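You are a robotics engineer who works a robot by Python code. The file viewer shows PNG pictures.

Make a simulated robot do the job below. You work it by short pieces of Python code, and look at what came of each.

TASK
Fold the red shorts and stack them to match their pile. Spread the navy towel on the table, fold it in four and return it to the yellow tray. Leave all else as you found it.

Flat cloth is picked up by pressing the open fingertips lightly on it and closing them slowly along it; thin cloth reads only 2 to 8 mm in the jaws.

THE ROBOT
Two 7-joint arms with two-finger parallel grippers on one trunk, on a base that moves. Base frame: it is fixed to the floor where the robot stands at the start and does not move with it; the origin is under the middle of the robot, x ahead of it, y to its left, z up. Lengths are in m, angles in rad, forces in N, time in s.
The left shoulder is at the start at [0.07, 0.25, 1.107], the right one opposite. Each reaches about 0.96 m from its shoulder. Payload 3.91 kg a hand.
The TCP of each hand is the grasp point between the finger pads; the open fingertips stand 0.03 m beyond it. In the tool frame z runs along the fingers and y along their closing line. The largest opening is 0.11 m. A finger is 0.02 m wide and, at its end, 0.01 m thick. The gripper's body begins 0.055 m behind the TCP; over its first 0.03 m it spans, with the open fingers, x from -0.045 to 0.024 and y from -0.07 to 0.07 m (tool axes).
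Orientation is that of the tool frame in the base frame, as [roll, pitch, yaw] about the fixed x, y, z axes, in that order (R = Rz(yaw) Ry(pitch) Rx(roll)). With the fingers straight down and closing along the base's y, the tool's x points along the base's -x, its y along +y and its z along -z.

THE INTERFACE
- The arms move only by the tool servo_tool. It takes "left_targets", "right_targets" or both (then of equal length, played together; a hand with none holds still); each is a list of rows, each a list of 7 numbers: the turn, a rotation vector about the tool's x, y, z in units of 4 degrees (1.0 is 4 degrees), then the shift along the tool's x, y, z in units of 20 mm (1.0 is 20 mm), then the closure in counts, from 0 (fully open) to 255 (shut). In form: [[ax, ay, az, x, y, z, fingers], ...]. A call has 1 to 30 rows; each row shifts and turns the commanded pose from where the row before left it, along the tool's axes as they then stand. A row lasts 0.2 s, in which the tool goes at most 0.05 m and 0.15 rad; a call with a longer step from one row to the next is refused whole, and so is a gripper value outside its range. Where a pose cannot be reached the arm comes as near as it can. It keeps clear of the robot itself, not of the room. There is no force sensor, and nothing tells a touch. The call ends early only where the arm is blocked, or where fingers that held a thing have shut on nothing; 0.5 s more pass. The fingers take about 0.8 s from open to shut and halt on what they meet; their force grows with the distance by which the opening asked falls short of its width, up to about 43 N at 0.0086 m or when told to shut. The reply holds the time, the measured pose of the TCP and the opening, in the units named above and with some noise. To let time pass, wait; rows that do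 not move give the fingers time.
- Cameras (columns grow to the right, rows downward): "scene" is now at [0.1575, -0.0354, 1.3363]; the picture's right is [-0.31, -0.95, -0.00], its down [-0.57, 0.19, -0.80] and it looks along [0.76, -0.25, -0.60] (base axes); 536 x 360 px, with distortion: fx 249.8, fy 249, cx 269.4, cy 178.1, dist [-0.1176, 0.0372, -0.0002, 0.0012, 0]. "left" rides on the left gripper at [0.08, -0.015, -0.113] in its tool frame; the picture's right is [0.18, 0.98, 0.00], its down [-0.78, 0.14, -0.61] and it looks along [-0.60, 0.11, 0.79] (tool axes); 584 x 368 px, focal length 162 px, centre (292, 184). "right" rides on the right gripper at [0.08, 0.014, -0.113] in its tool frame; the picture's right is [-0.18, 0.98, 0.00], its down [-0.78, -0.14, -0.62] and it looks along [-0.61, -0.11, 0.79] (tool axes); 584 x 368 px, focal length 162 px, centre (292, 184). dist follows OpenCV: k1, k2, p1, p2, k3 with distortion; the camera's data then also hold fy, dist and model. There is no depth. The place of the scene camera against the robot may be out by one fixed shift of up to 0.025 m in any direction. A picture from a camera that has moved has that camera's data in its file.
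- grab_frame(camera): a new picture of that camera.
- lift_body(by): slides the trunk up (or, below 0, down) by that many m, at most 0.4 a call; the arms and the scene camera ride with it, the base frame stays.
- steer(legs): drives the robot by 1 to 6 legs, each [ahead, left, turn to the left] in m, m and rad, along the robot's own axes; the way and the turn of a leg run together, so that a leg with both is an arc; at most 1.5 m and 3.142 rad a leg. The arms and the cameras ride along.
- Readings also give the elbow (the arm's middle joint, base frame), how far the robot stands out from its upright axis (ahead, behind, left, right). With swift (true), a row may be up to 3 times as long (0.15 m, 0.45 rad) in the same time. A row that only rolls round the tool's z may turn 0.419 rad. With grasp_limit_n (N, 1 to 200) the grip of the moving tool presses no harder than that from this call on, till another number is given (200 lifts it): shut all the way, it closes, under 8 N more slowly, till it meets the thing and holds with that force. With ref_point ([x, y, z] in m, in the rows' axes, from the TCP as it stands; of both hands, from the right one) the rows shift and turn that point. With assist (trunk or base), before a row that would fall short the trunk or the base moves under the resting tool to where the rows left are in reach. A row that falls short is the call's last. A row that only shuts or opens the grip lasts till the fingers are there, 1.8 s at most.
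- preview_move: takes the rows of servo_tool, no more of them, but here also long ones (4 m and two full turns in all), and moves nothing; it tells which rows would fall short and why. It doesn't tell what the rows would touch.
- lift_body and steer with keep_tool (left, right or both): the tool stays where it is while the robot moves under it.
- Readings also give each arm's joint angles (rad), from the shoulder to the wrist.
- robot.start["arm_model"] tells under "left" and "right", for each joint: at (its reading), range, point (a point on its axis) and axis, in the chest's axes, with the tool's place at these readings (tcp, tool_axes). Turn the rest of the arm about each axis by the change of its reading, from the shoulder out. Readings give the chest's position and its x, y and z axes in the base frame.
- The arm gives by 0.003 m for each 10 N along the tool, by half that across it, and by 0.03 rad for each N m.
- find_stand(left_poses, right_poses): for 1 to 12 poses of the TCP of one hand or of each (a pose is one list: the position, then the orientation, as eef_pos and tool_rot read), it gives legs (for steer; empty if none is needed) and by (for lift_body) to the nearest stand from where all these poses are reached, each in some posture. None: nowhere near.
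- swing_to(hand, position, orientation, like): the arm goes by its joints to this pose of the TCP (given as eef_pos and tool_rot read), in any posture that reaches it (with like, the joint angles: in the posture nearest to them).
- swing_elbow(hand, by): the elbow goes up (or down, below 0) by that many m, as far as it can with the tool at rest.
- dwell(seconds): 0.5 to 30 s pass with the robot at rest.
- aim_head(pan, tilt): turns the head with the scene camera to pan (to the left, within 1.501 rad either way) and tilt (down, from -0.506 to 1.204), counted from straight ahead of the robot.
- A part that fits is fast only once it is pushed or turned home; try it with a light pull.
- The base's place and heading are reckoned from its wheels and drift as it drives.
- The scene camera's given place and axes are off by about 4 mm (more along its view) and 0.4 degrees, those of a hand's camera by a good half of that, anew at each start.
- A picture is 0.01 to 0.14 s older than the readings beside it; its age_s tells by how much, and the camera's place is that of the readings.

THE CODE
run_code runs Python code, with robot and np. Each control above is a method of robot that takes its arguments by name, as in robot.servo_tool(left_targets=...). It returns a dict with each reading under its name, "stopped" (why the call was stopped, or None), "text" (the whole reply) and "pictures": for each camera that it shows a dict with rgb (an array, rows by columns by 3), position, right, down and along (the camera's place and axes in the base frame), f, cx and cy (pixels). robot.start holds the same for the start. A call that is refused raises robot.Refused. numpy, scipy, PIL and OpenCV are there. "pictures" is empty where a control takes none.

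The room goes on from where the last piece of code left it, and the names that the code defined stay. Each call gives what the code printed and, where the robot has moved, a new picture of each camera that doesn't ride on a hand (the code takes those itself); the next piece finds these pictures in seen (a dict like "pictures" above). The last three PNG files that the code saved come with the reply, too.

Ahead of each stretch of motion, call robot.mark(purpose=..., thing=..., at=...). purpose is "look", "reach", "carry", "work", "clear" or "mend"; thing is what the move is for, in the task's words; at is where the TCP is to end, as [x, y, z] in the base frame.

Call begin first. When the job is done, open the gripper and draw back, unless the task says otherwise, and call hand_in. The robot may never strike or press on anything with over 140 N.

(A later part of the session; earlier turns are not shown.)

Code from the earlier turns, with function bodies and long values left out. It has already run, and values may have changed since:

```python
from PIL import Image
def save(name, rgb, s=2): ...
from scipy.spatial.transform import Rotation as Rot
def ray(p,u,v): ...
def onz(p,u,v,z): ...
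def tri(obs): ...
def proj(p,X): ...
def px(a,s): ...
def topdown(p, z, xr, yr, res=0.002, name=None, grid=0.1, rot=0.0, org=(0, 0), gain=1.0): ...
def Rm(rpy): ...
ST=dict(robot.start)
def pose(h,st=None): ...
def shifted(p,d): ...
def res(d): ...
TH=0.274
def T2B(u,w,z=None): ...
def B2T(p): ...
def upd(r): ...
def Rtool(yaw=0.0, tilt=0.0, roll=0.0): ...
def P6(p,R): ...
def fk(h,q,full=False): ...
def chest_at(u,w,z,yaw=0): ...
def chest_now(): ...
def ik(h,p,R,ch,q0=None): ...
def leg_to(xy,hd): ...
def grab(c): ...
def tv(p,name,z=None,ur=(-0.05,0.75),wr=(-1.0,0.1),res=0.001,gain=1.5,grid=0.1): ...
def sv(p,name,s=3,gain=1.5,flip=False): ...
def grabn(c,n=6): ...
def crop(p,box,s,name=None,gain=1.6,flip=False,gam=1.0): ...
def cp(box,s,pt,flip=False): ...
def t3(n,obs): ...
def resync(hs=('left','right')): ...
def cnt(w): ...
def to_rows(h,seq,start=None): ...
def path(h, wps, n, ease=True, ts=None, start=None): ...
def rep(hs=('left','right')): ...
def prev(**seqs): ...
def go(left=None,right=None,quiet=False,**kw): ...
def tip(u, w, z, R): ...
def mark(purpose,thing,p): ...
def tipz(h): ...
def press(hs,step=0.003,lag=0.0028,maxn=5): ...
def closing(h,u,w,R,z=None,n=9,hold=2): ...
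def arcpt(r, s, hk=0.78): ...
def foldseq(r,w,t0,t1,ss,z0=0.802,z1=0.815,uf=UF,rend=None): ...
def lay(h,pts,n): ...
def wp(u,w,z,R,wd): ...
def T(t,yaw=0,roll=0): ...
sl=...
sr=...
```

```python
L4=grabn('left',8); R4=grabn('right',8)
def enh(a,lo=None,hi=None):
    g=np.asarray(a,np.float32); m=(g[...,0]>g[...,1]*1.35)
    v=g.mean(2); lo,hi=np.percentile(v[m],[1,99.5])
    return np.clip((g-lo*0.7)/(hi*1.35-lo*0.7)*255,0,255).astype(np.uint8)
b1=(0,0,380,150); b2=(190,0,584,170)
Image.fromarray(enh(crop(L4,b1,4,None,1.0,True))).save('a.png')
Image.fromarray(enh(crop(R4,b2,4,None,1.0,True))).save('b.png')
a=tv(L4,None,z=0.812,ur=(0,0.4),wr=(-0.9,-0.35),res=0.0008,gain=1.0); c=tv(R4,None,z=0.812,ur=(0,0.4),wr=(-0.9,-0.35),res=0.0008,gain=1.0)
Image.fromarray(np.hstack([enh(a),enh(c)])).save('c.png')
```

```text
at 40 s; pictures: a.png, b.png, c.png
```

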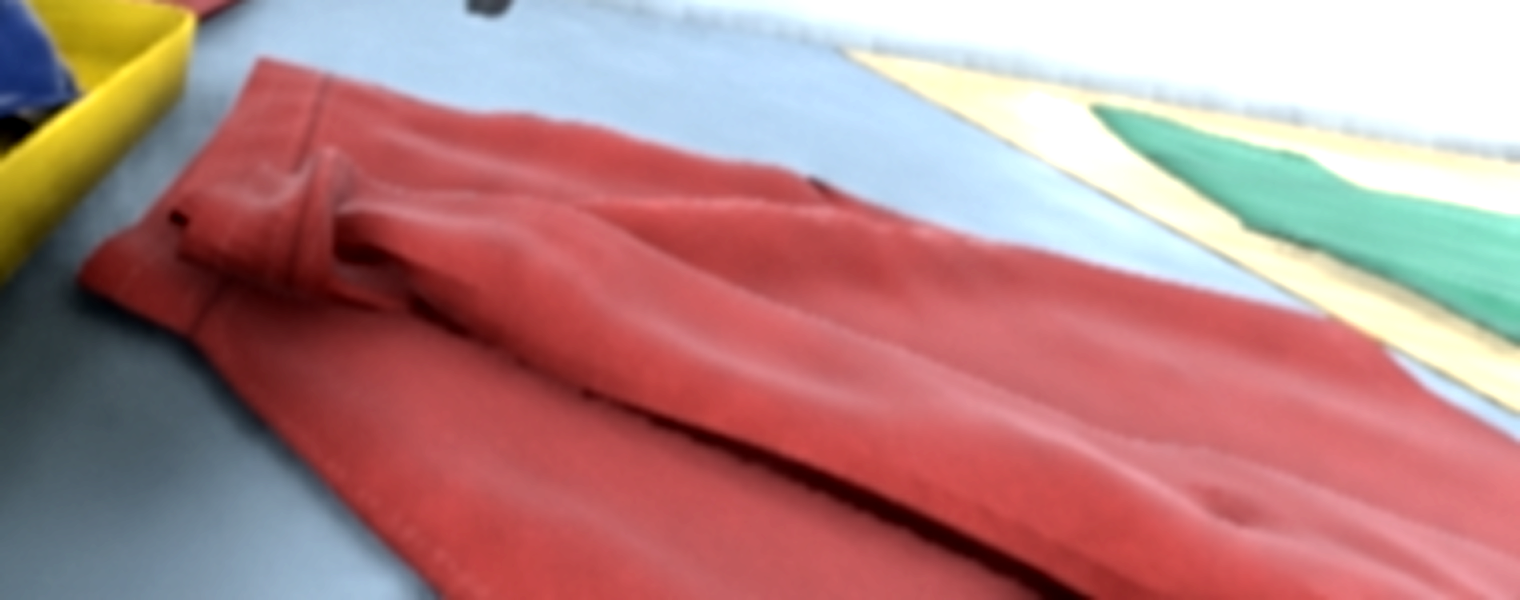

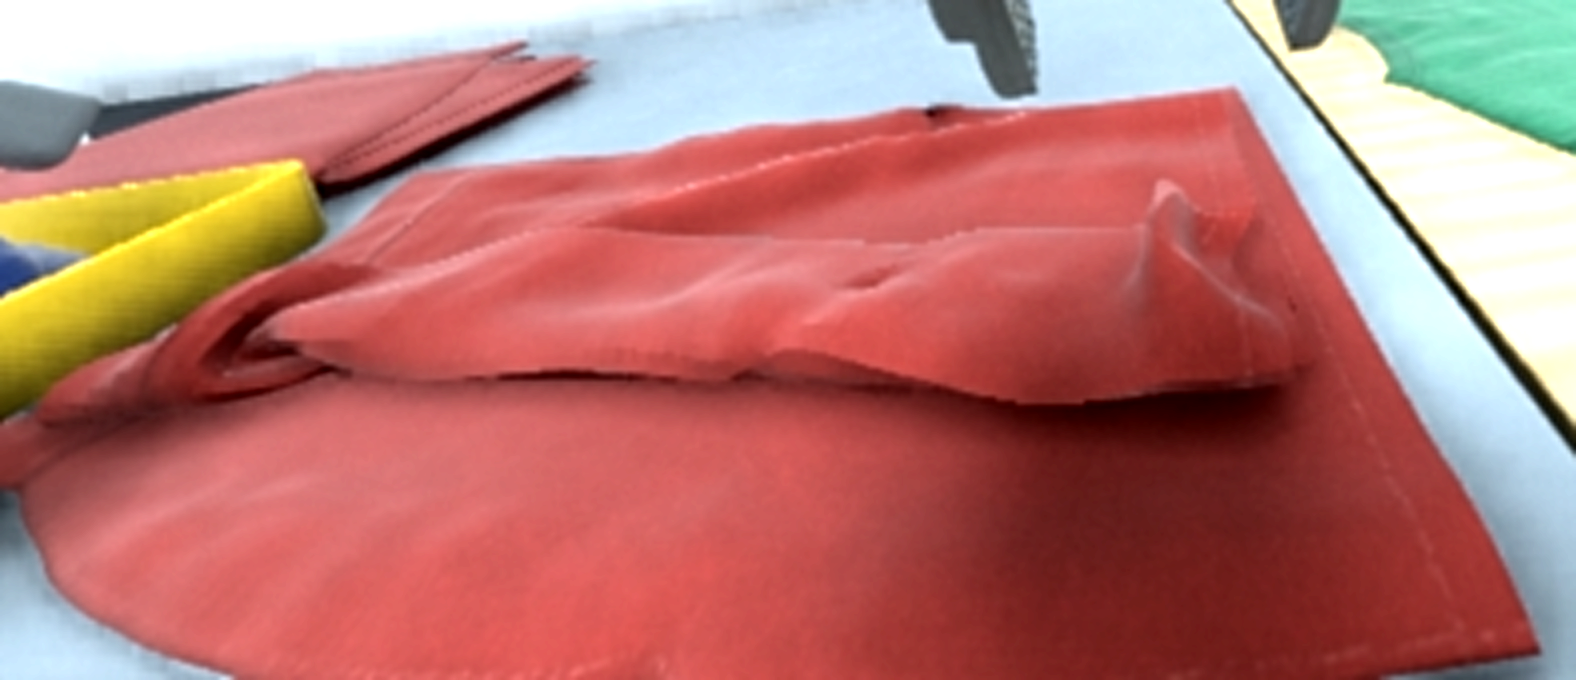

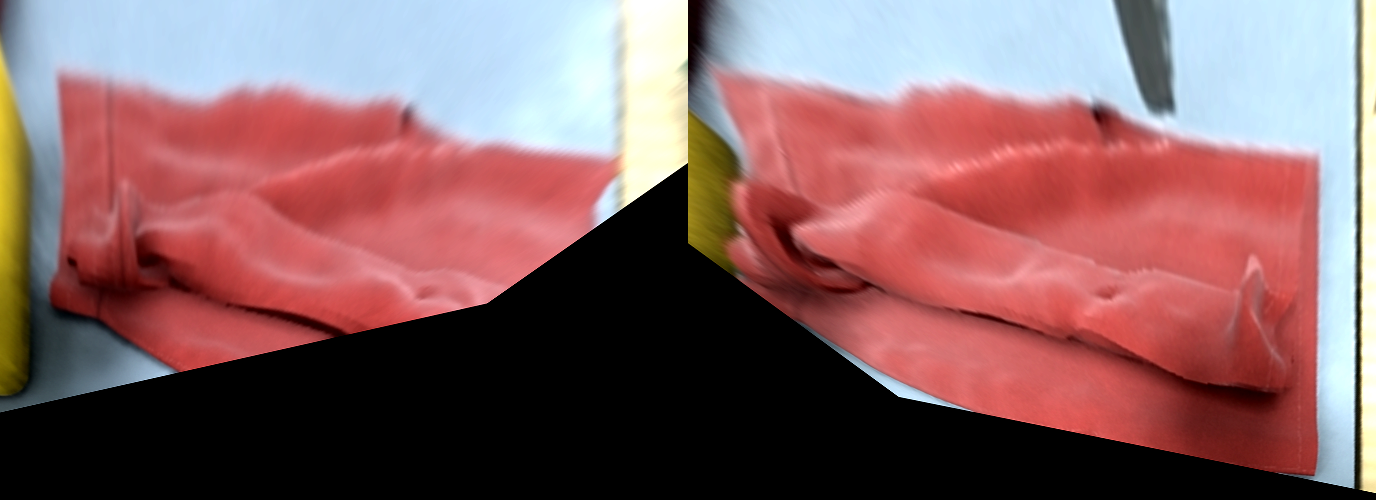

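```python
V=T(0.0)
sl=path('left',[wp(.25,-.48,.875,T(.3),.11),wp(.28,-.49,.835,T(.05),.11),wp(.278,-.49,.808,V,.11)],12,ts=[.55,.82,1])
sr=path('right',[wp(.19,-.755,.875,T(.3),.11),wp(.222,-.74,.835,T(.05),.11),wp(.22,-.74,.807,V,.11)],12,ts=[.55,.82,1])
sl2=path('left',[wp(.175,-.49,.808,V,.11)],8,start=sl[-1]); sr2=path('right',[wp(.11,-.747,.807,V,.11)],8,start=sr[-1])
if 'every row' in prev(left=sl+sl2,right=sr+sr2):
    mark('mend','flap on the top leg of the red shorts',sr2[-1][0])
    go(sl+sl2,sr+sr2)
    L4=grabn('left',3); R4=grabn('right',3); S4=grabn('scene',6)
    sv(L4,'a.png',2,1.5,True); sv(R4,'b.png',2,1.5,True); tv(S4,'c.png',z=0.81,ur=(-0.05,0.5),wr=(-0.98,-0.25),res=0.0006,grid=0.05,gain=1.8)
```

```text
left max step 0.025 m 0.109 rad
right max step 0.026 m 0.096 rad
every row is in reach
t 44.8 chest z 1.1059
left T [ 0.1753 -0.4899  0.8379] err [ 0.0003  0.0001 -0.0001] rot err 0.005 w 0.11 q [1.81, 0.394, -2.1, 1.655, -1.375, 1.124, -1.967] elb [ 0.021  -0.1878  1.1859]
right T [ 0.111  -0.7465  0.8364] err [ 0.001   0.0005 -0.0006] rot err 0.003 w 0.11 q [1.672, 0.702, -1.908, 1.916, -1.59, 1.288, -1.957] elb [-0.0446 -1.0678  1.1321]
at 45 s; pictures: scene, a.png, b.png, c.png
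```

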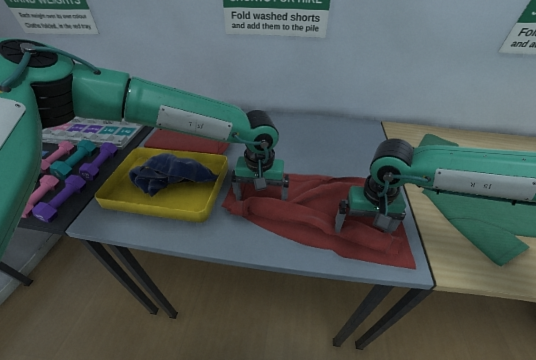

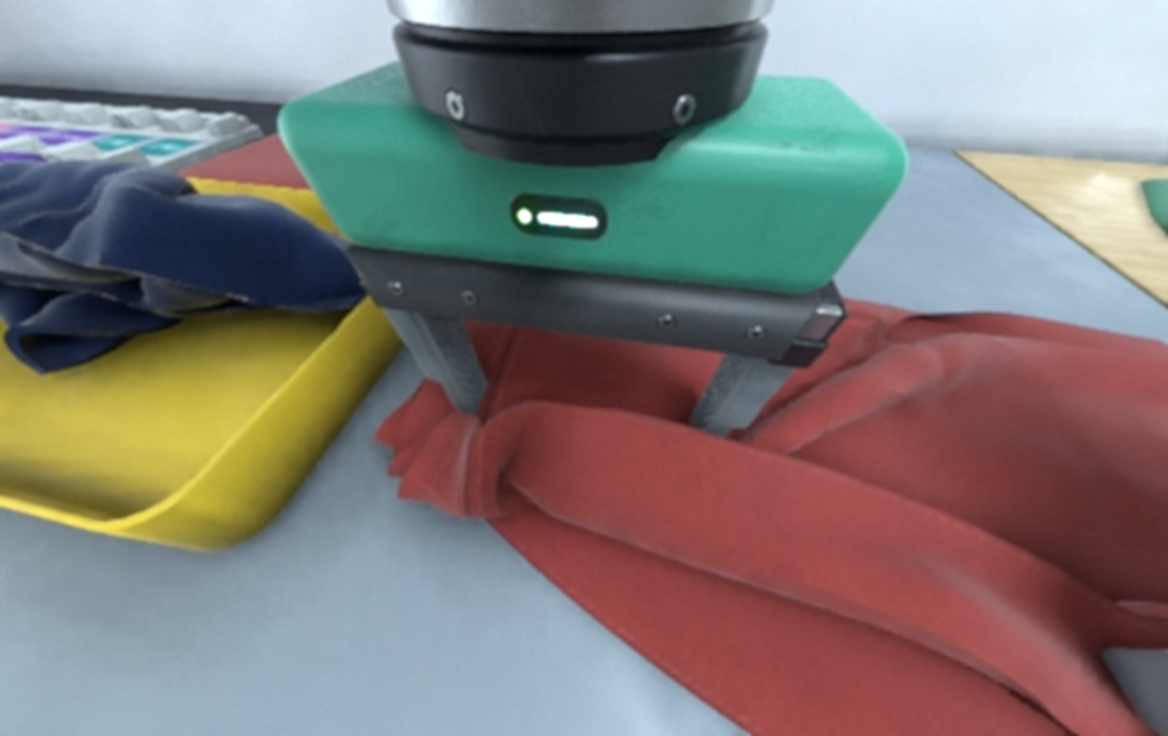

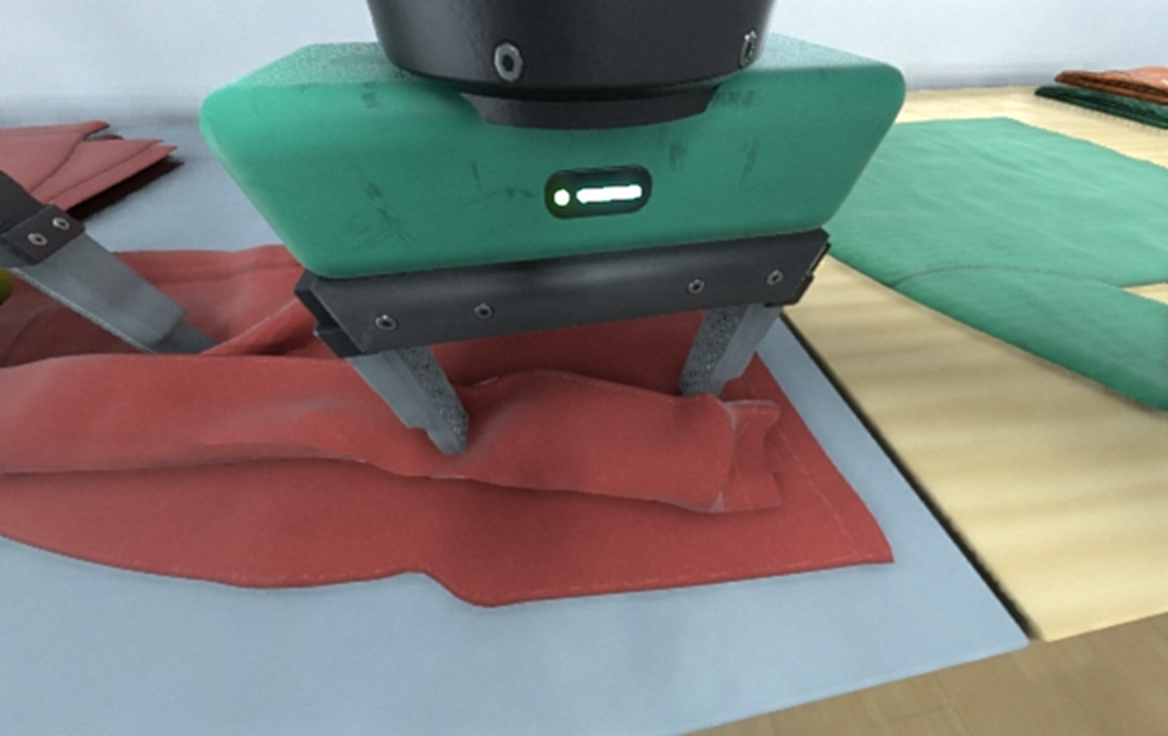

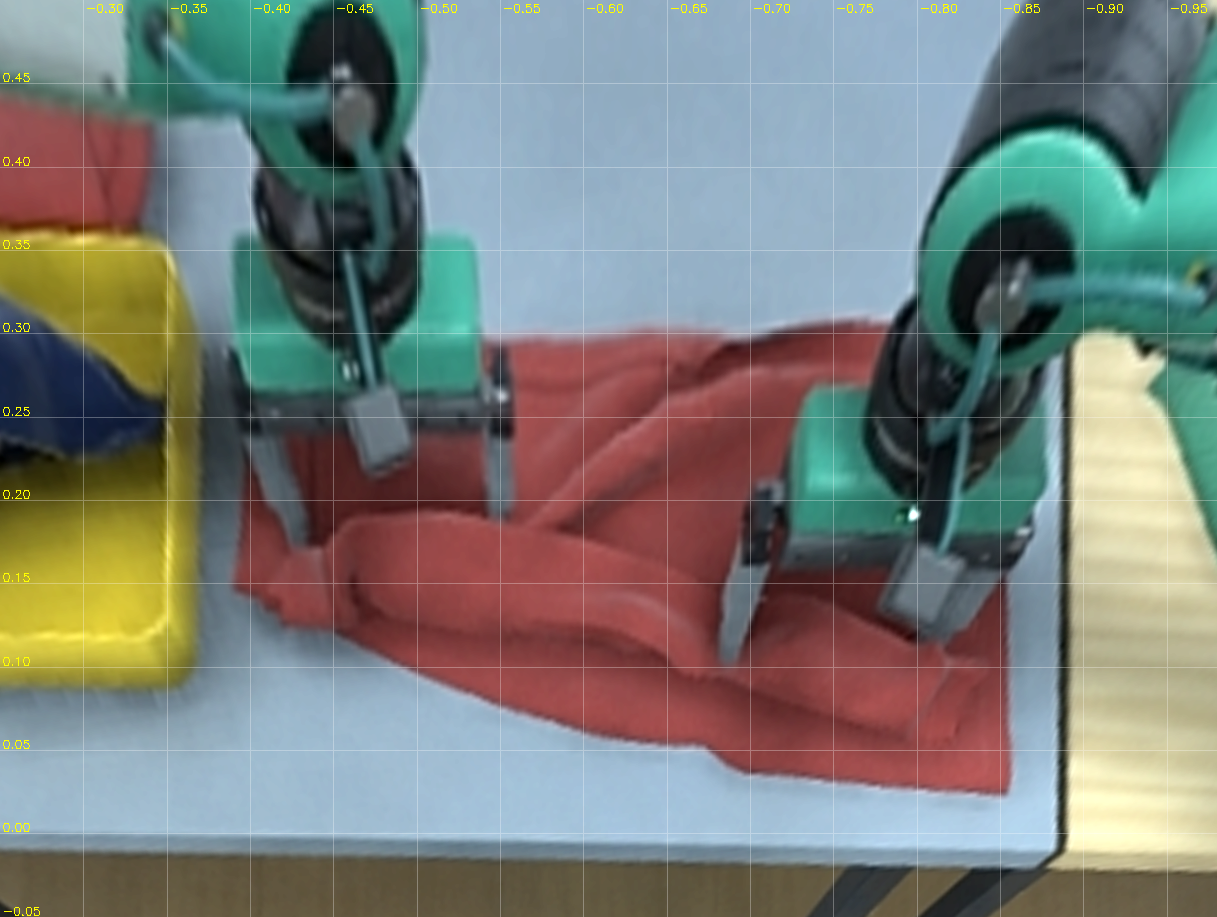

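```python
sl=path('left',[wp(.275,-.49,.808,V,.11)],7)
sl+=path('left',[wp(.30,-.485,.87,T(.1),.11),wp(.36,-.47,.97,T(.25),.11)],7,start=sl[-1])
sr=path('right',[wp(.112,-.747,.85,V,.11),wp(.22,-.78,.93,T(.12),.11),wp(.33,-.81,.97,T(.25),.11)],14)
if 'every row' in prev(left=sl,right=sr):
    mark('mend','top layer of the red shorts',sl[-1][0])
    go(sl,sr)
    L4=grabn('left',4); R4=grabn('right',4); S4=grabn('scene',6)
    def tve(p,name,z,ur,wr,res,grid=0.05,gain=None):
        q=dict(p); q['rgb']=enh(p['rgb']) if gain is None else np.clip(p['rgb']*gain,0,255); return tv(q,name,z=z,ur=ur,wr=wr,res=res,grid=grid,gain=1.0)
    tve(L4,'a.png',0.808,(-0.02,0.42),(-0.92,-0.32),0.0005); tve(R4,'b.png',0.808,(-0.02,0.42),(-0.92,-0.32),0.0005); tve(S4,'c.png',0.808,(-0.02,0.42),(-0.92,-0.32),0.0005)
```

```text
left max step 0.034 m 0.046 rad
right max step 0.032 m 0.029 rad
every row is in reach
t 48.6 chest z 1.1067
left T [ 0.353  -0.4704  1.0015] err [ 0.0004 -0.0004 -0.    ] rot err 0.005 w 0.11 q [1.911, 0.29, -1.986, 1.136, -1.328, 1.258, -2.339] elb [ 0.022  -0.2284  1.2291]
right T [ 0.3233 -0.8088  1.0014] err [ 0.0007  0.0012 -0.0001] rot err 0.008 w 0.11 q [1.812, 0.586, -1.759, 1.316, -1.525, 1.379, -2.429] elb [-0.0255 -1.0296  1.1859]
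at 49 s; pictures: scene, a.png, b.png, c.png
```

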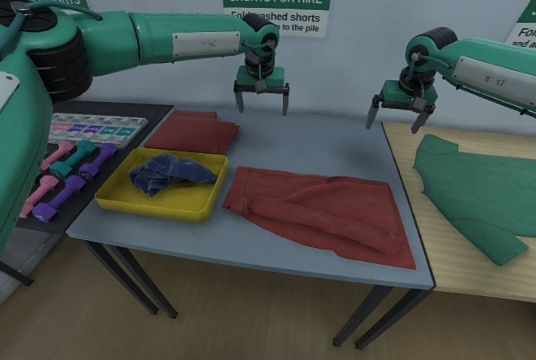

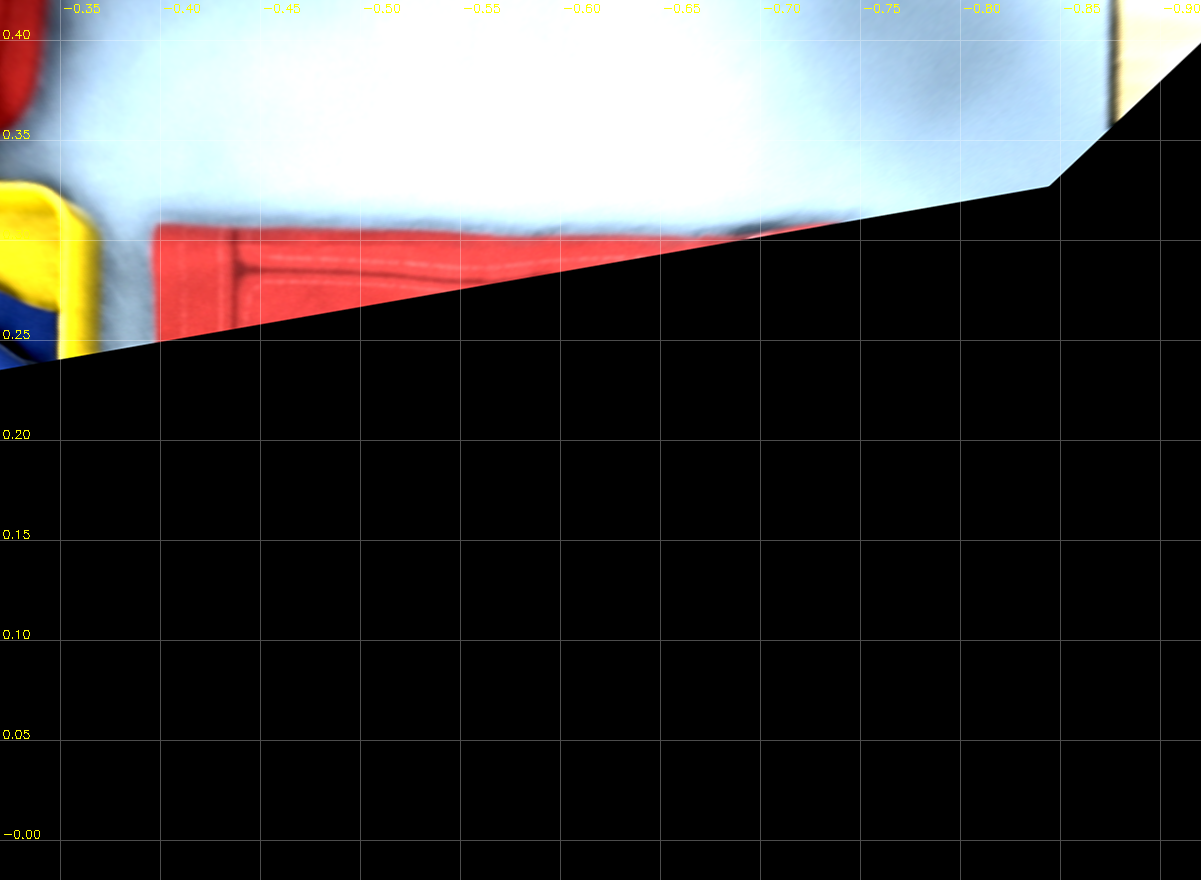

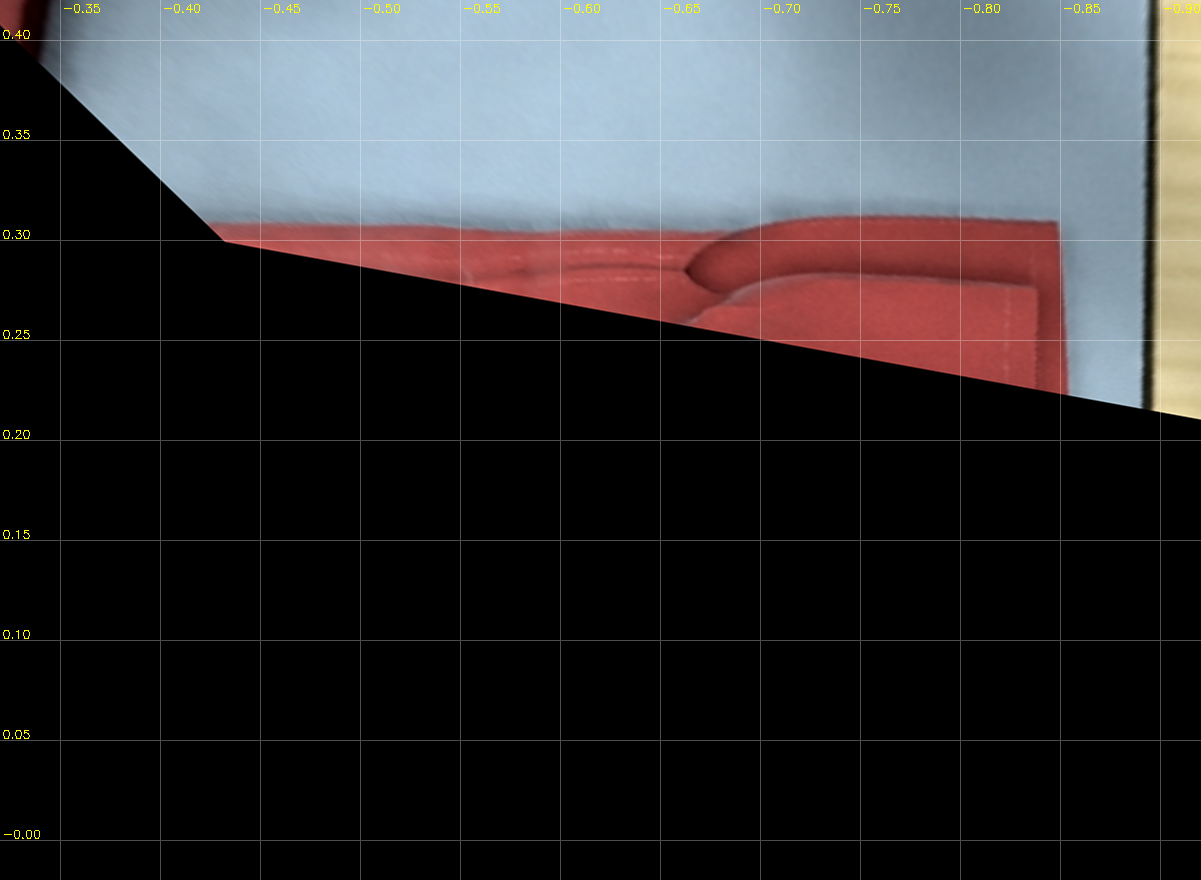

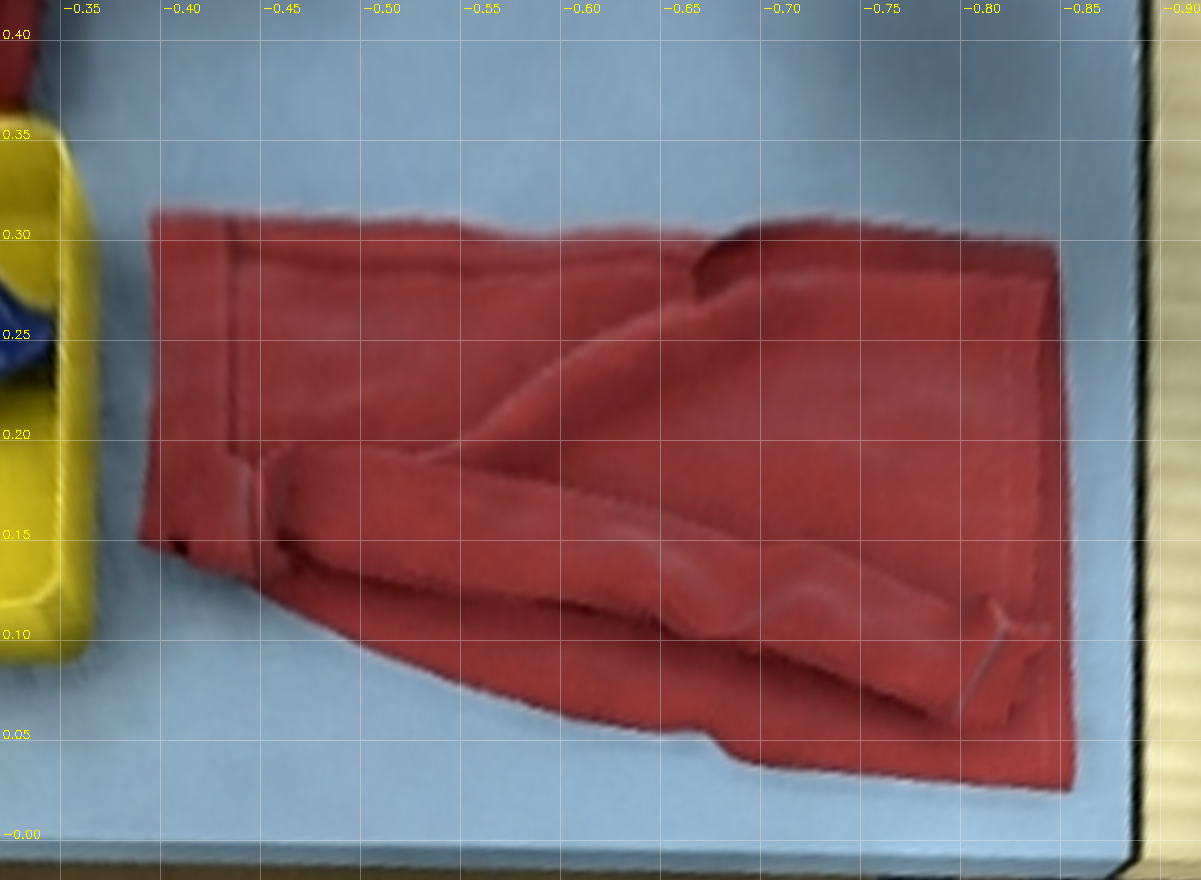

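```python
def RT(yaw=0,lean=0,side=0):
    # yaw first; then lean>0: fingers point away from the robot (+u); side>0: fingers point left (+w)
    Z=Rot.from_euler('z',TH).as_matrix()
    return Z@Rot.from_euler('x',side).as_matrix()@Rot.from_euler('y',-lean).as_matrix()@Rot.from_euler('z',yaw).as_matrix()@np.diag([-1.,1,-1])
def fp(u,w,z,R,wd):
    # (pose, grip) with the middle of the fingertips over (u,w) and their lowest edge at z
    p=T2B(u,w,z)-0.03*R[:,2]; p[2]+=0.01*abs(R[2,0])+(wd/2+0.01)*abs(R[2,1]); return (p,R,cnt(wd))
def lowz(h):
    p,R=pose(h); return (p+0.03*R[:,2])[2]-0.01*abs(R[2,0])-(ST[h+'_grip_width']/2+0.01)*abs(R[2,1])
H=np.pi/2
sl=path('left',[fp(.30,-.43,.87,RT(H*.93),.105),fp(.287,-.422,.83,RT(H),.10),fp(.287,-.422,.804,RT(H),.10)],17,ts=[.72,.88,1])
sr=path('right',[fp(.29,-.815,.87,RT(-H*.93),.095),fp(.28,-.818,.83,RT(-H),.09),fp(.28,-.818,.804,RT(-H),.09)],17,ts=[.72,.88,1])
if 'every row' in prev(left=sl,right=sr):
    mark('reach','centre fold of the red shorts at the waist and the hem',sl[-1][0])
    go(sl,sr); print(lowz('left'),lowz('right'))
def views(n=3,s=2,box=None):
    global Lc,Rc,Sc
    Lc=grabn('left',n); Rc=grabn('right',n); Sc=grabn('scene',n)
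    sv(Lc,'a.png',s,1.5,True); sv(Rc,'b.png',s,1.5,True)
    if box: crop(Sc,box,1400//(box[2]-box[0]),'c.png',1.9)
    else: sv(Sc,'c.png',2.5)
views()
```

```text
left max step 0.019 m 0.159 rad
right max step 0.018 m 0.159 rad
every row is in reach
Traceback (most recent call last):
  File "code31", line 16, in <module>
    go(sl,sr); print(lowz('left'),lowz('right'))
    ~~^^^^^^^
  File "code12", line 42, in go
    r=upd(robot.servo_tool(**a,**kw))
          ~~~~~~~~~~~~~~~~^^^^^^^^^^
Refused: row 7 steps farther than a row can; nothing moved
at 49 s; pictures: scene
```

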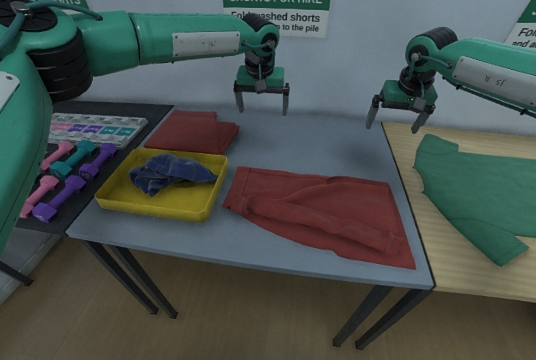

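```python
def ok(**seqs):
    good=True
    for h,s in seqs.items():
        a=np.array(to_rows(h,s))
        if np.linalg.norm(a[:,3:6],axis=1).max()*.02>0.0495 or np.radians(4*np.linalg.norm(a[:,:3],axis=1).max())>0.149 or len(s)>30: good=False
    t=prev(**seqs)
    if not good: print('STEP TOO LONG')
    return good and 'every row' in t
def views(n=3,s=2,box=None):
    global Lc,Rc,Sc
    Lc=grabn('left',n); Rc=grabn('right',n); Sc=grabn('scene',n)
    sv(Lc,'a.png',s,1.5,True); sv(Rc,'b.png',s,1.5,True)
    if box: crop(Sc,box,1400//(box[2]-box[0]),'c.png',1.9)
    else: sv(Sc,'c.png',2.5)
sl=path('left',[fp(.30,-.43,.87,RT(H*.93),.105),fp(.287,-.422,.83,RT(H),.10),fp(.287,-.422,.804,RT(H),.10)],19,ts=[.72,.88,1])
sr=path('right',[fp(.29,-.815,.87,RT(-H*.93),.095),fp(.28,-.818,.83,RT(-H),.09),fp(.28,-.818,.804,RT(-H),.09)],19,ts=[.72,.88,1])
if ok(left=sl,right=sr):
    mark('reach','centre fold of the red shorts at the waist and the hem',sl[-1][0])
    go(sl,sr); print(lowz('left'),lowz('right'))
    views()
```

```text
left max step 0.016 m 0.142 rad
right max step 0.015 m 0.142 rad
every row is in reach
t 52.9 chest z 1.1059
left T [ 0.2877 -0.4224  0.8349] err [ 0.0007 -0.0004  0.0009] rot err 0.004 w 0.1 q [1.798, 0.356, -2.208, 1.267, -1.171, 1.122, -0.806] elb [ 0.0268 -0.2006  1.1801]
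right T [ 0.2806 -0.8168  0.8338] err [ 0.0006  0.0012 -0.0002] rot err 0.003 w 0.09 q [1.628, 0.576, -1.888, 1.297, -1.445, 1.309, -0.892] elb [-0.0151 -1.0261  1.12  ]
0.8048044788731846 0.803712442137767
at 53 s; pictures: scene, a.png, b.png, c.png
```

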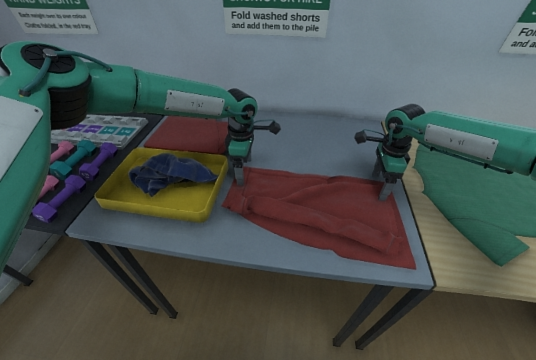

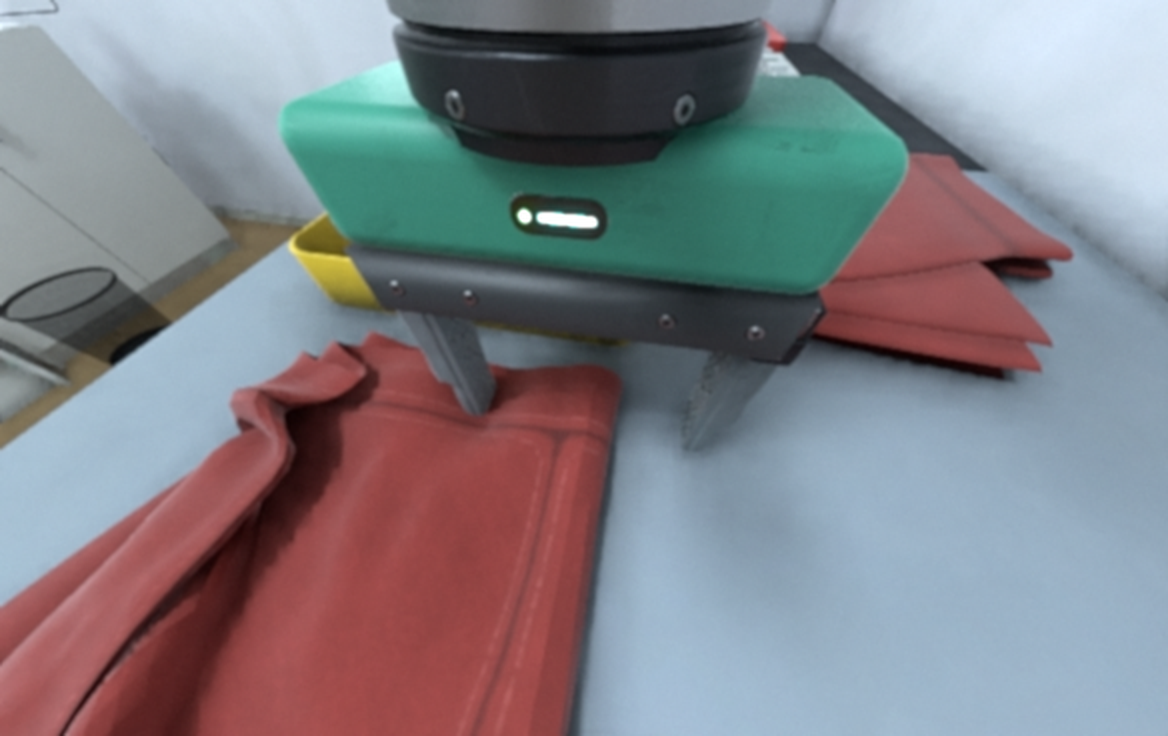

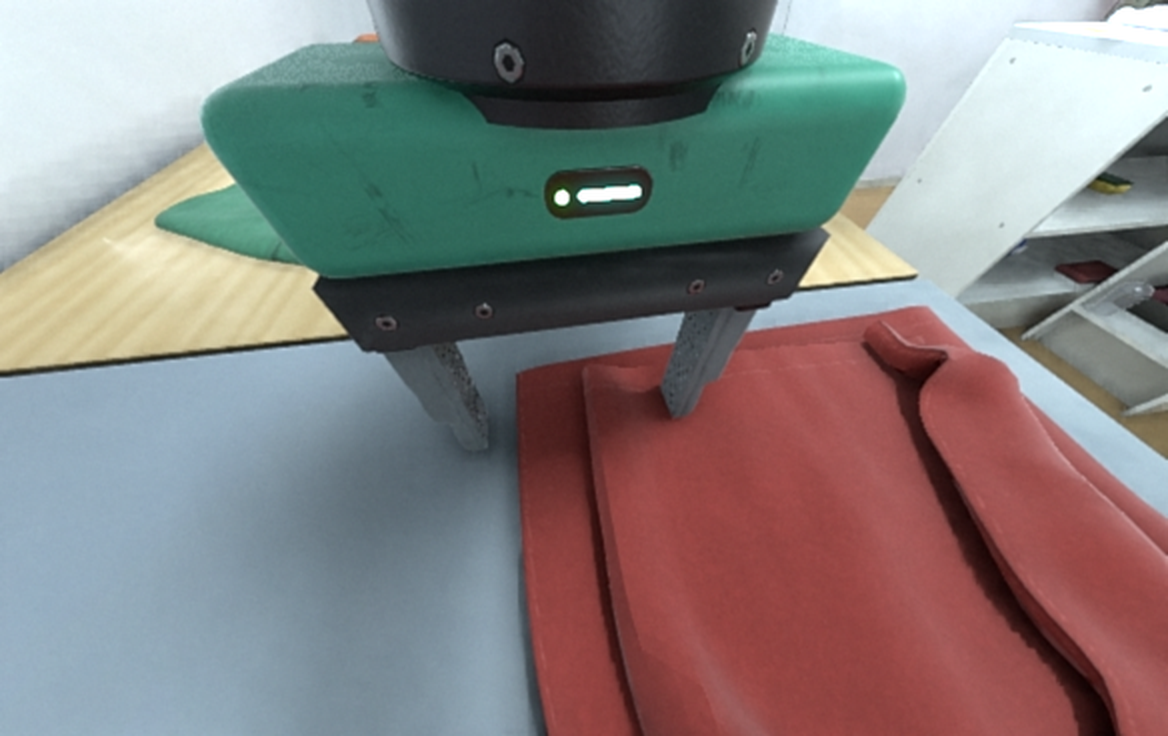

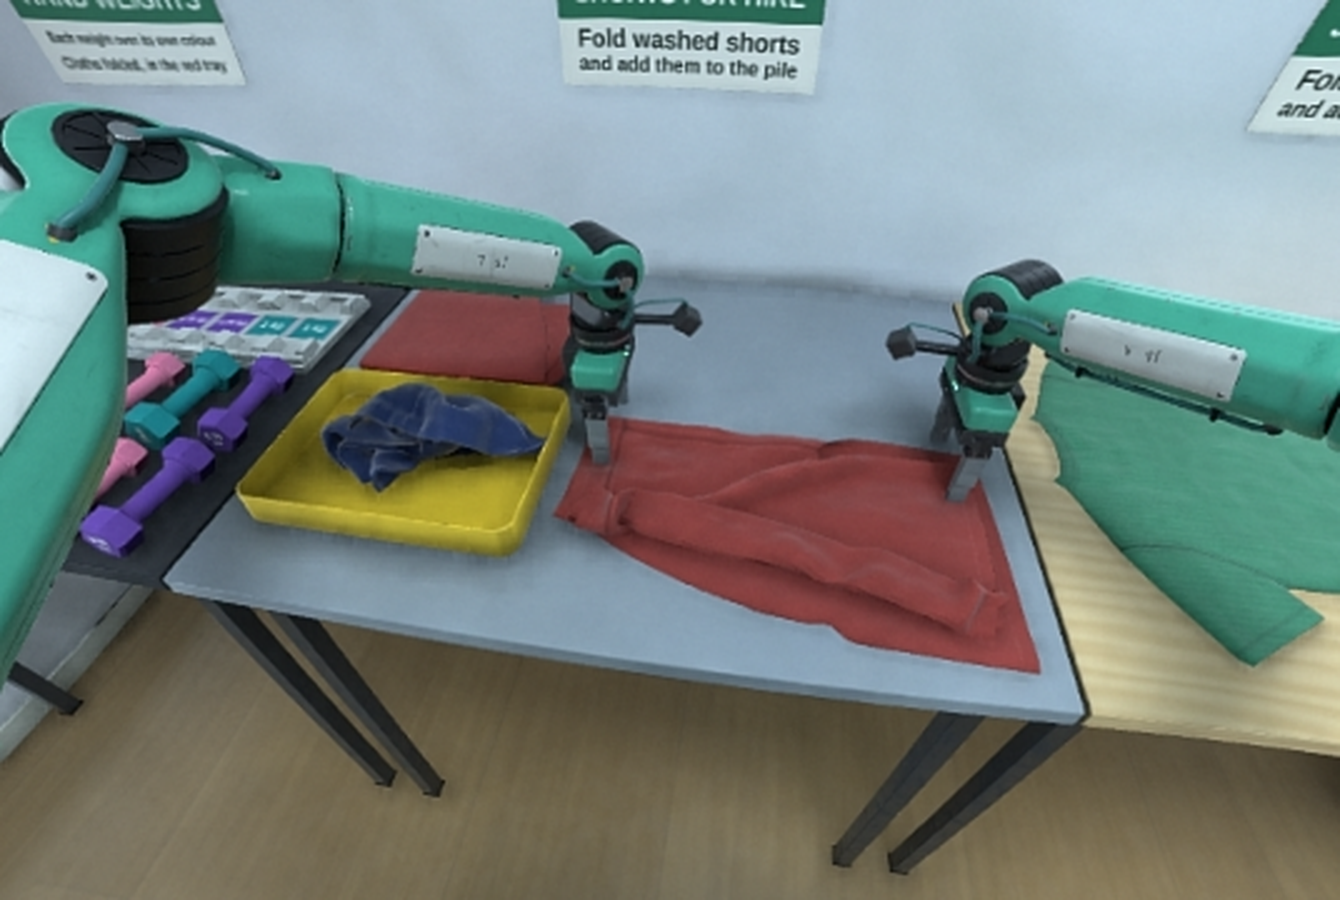

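```python
sl=path('left',[fp(.337-.028,-.422,.8045,RT(H),.056)],7,ease=False)
sr=path('right',[fp(.325-.03,-.821,.804,RT(-H),.06)],7,ease=False)
mark('reach','centre fold of the red shorts at the waist and the hem',sl[-1][0])
go(sl,sr); print(lowz('left'),lowz('right'))
views()
```

```text
t 54.5 chest z 1.1059
left T [ 0.3093 -0.4221  0.835 ] err [ 0.0003 -0.0001  0.0005] rot err 0.007 w 0.0565 q [1.766, 0.323, -2.189, 1.161, -1.152, 1.157, -0.867] elb [ 0.0323 -0.2138  1.17  ]
right T [ 0.2956 -0.8192  0.8338] err [ 0.0006  0.0018 -0.0002] rot err 0.005 w 0.0601 q [1.618, 0.548, -1.878, 1.225, -1.431, 1.318, -0.935] elb [-0.0093 -1.0164  1.1169]
0.8048329105654053 0.8036264438319554
at 55 s; pictures: scene, a.png, b.png, c.png
```

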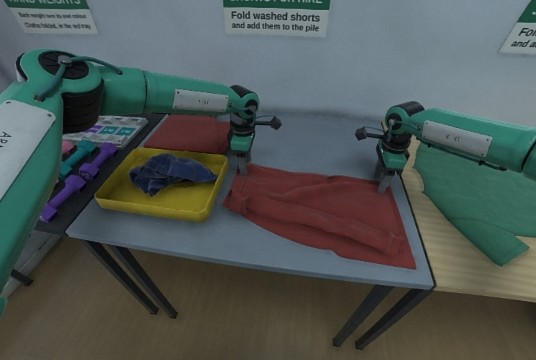

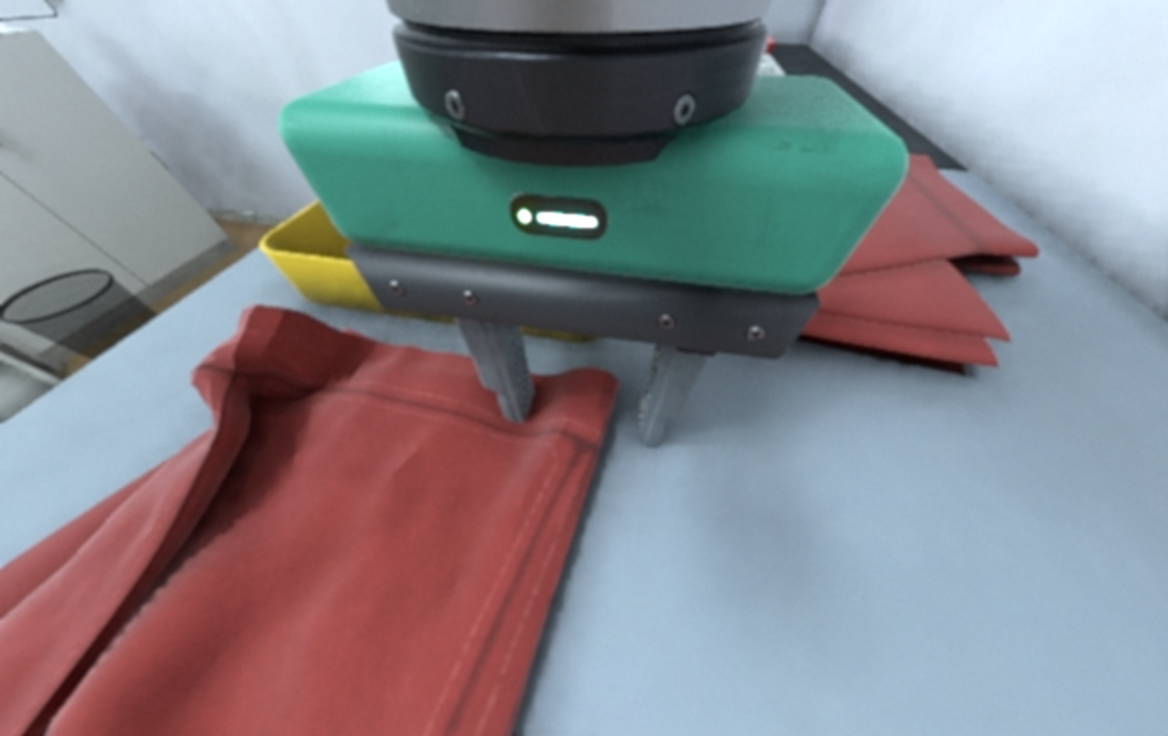

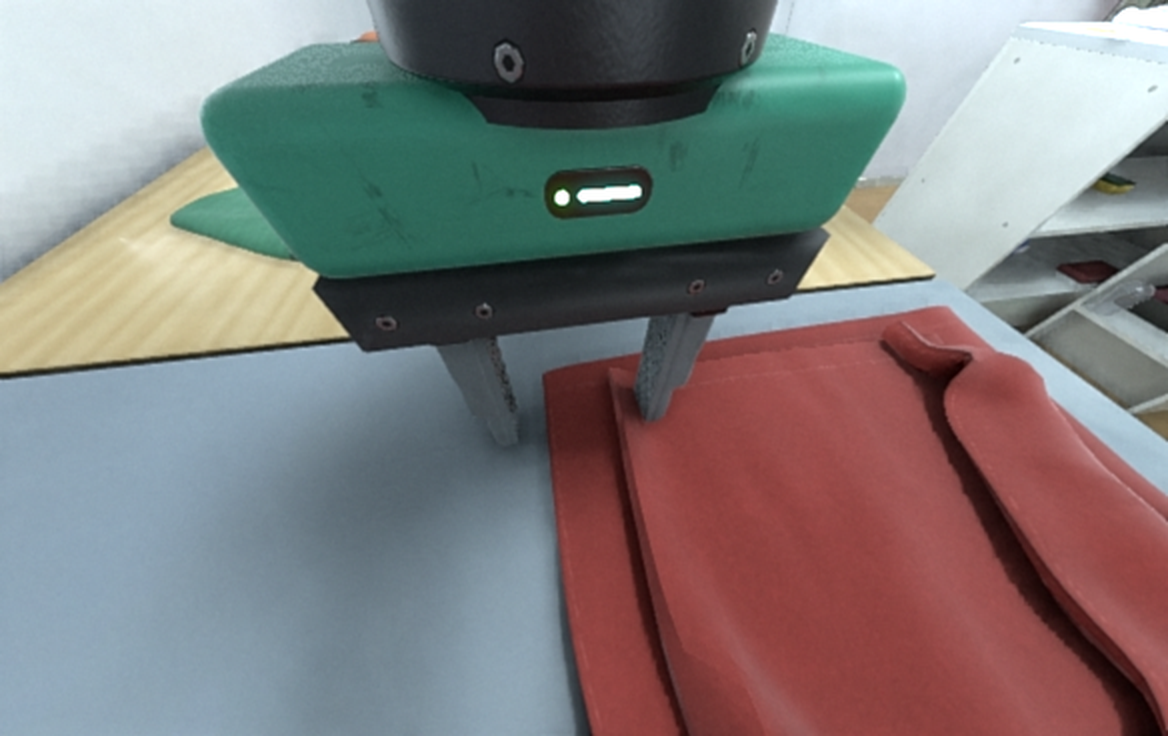

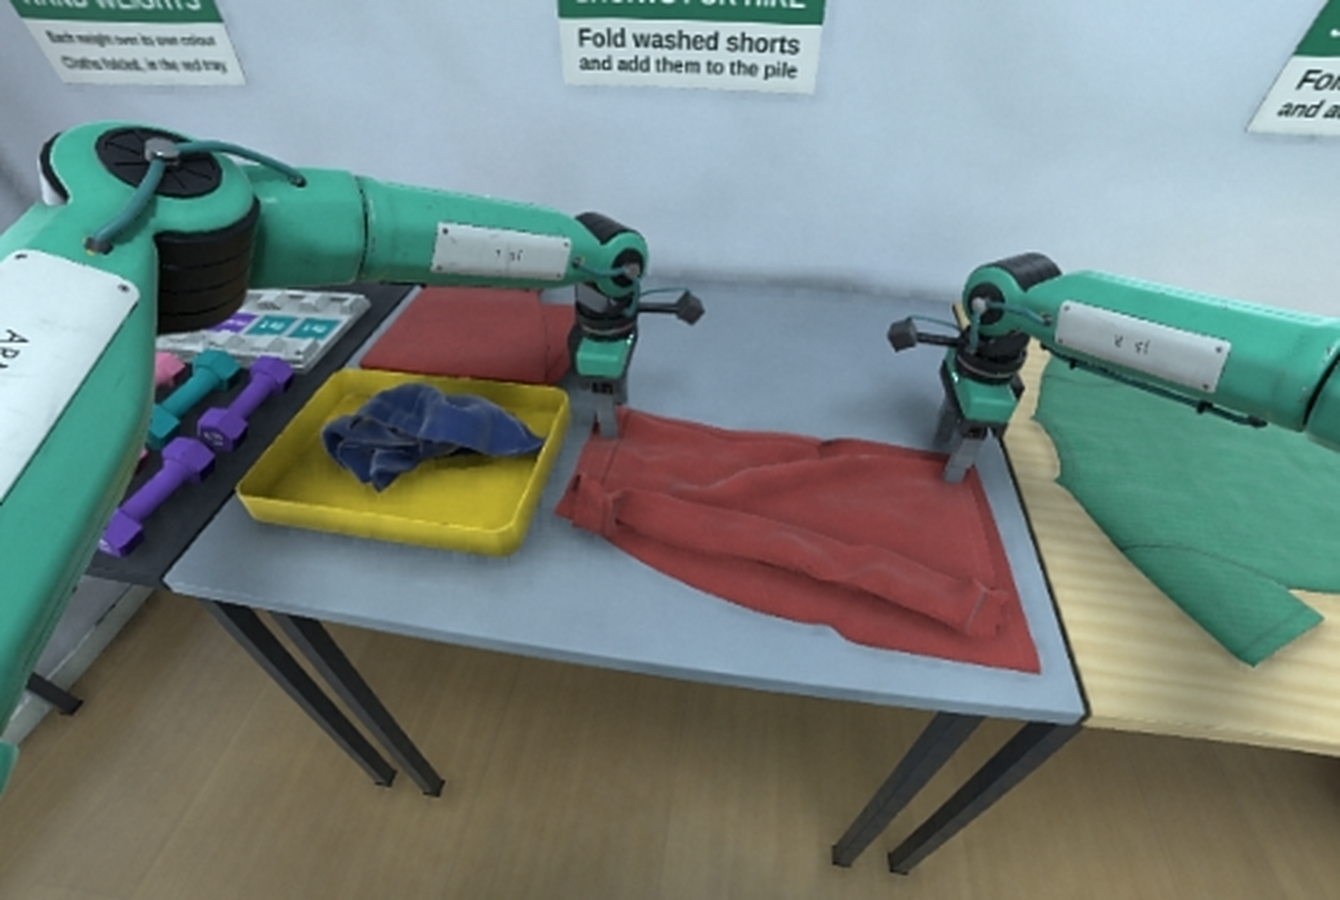

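```python
Rr=RT(-H)
sr=[fp(.325-.032,-.821,.808,Rr,.064),fp(.325-.04,-.822,.809,Rr,.08),fp(.325-.042,-.822,.805,Rr,.084),fp(.325-.042,-.822,.799,Rr,.084),fp(.325-.042,-.822,.799,Rr,.084)]
sr+=path('right',[fp(.325-.027,-.824,.799,Rr,.054)],6,ease=False,start=sr[-1])
sl=path('left',[fp(.337-.024,-.422,.8035,RT(H),.048)],11,ease=False)
mark('reach','inner hem corners of the red shorts',sr[-1][0])
go(sl,sr); print(lowz('left'),lowz('right'))
views()
```

```text
t 57.5 chest z 1.1061
left T [ 0.3136 -0.4222  0.8342] err [ 0.0006 -0.0002  0.0007] rot err 0.002 w 0.0477 q [1.756, 0.316, -2.183, 1.136, -1.148, 1.161, -0.878] elb [ 0.0338 -0.216   1.1661]
right T [ 0.2977 -0.8222  0.8306] err [-0.0003  0.0018  0.0016] rot err 0.004 w 0.0537 q [1.609, 0.546, -1.873, 1.211, -1.436, 1.316, -0.948] elb [-0.0092 -1.0163  1.1141]
0.8041461267469507 0.8005114840970303
at 57 s; pictures: scene, a.png, b.png, c.png
```

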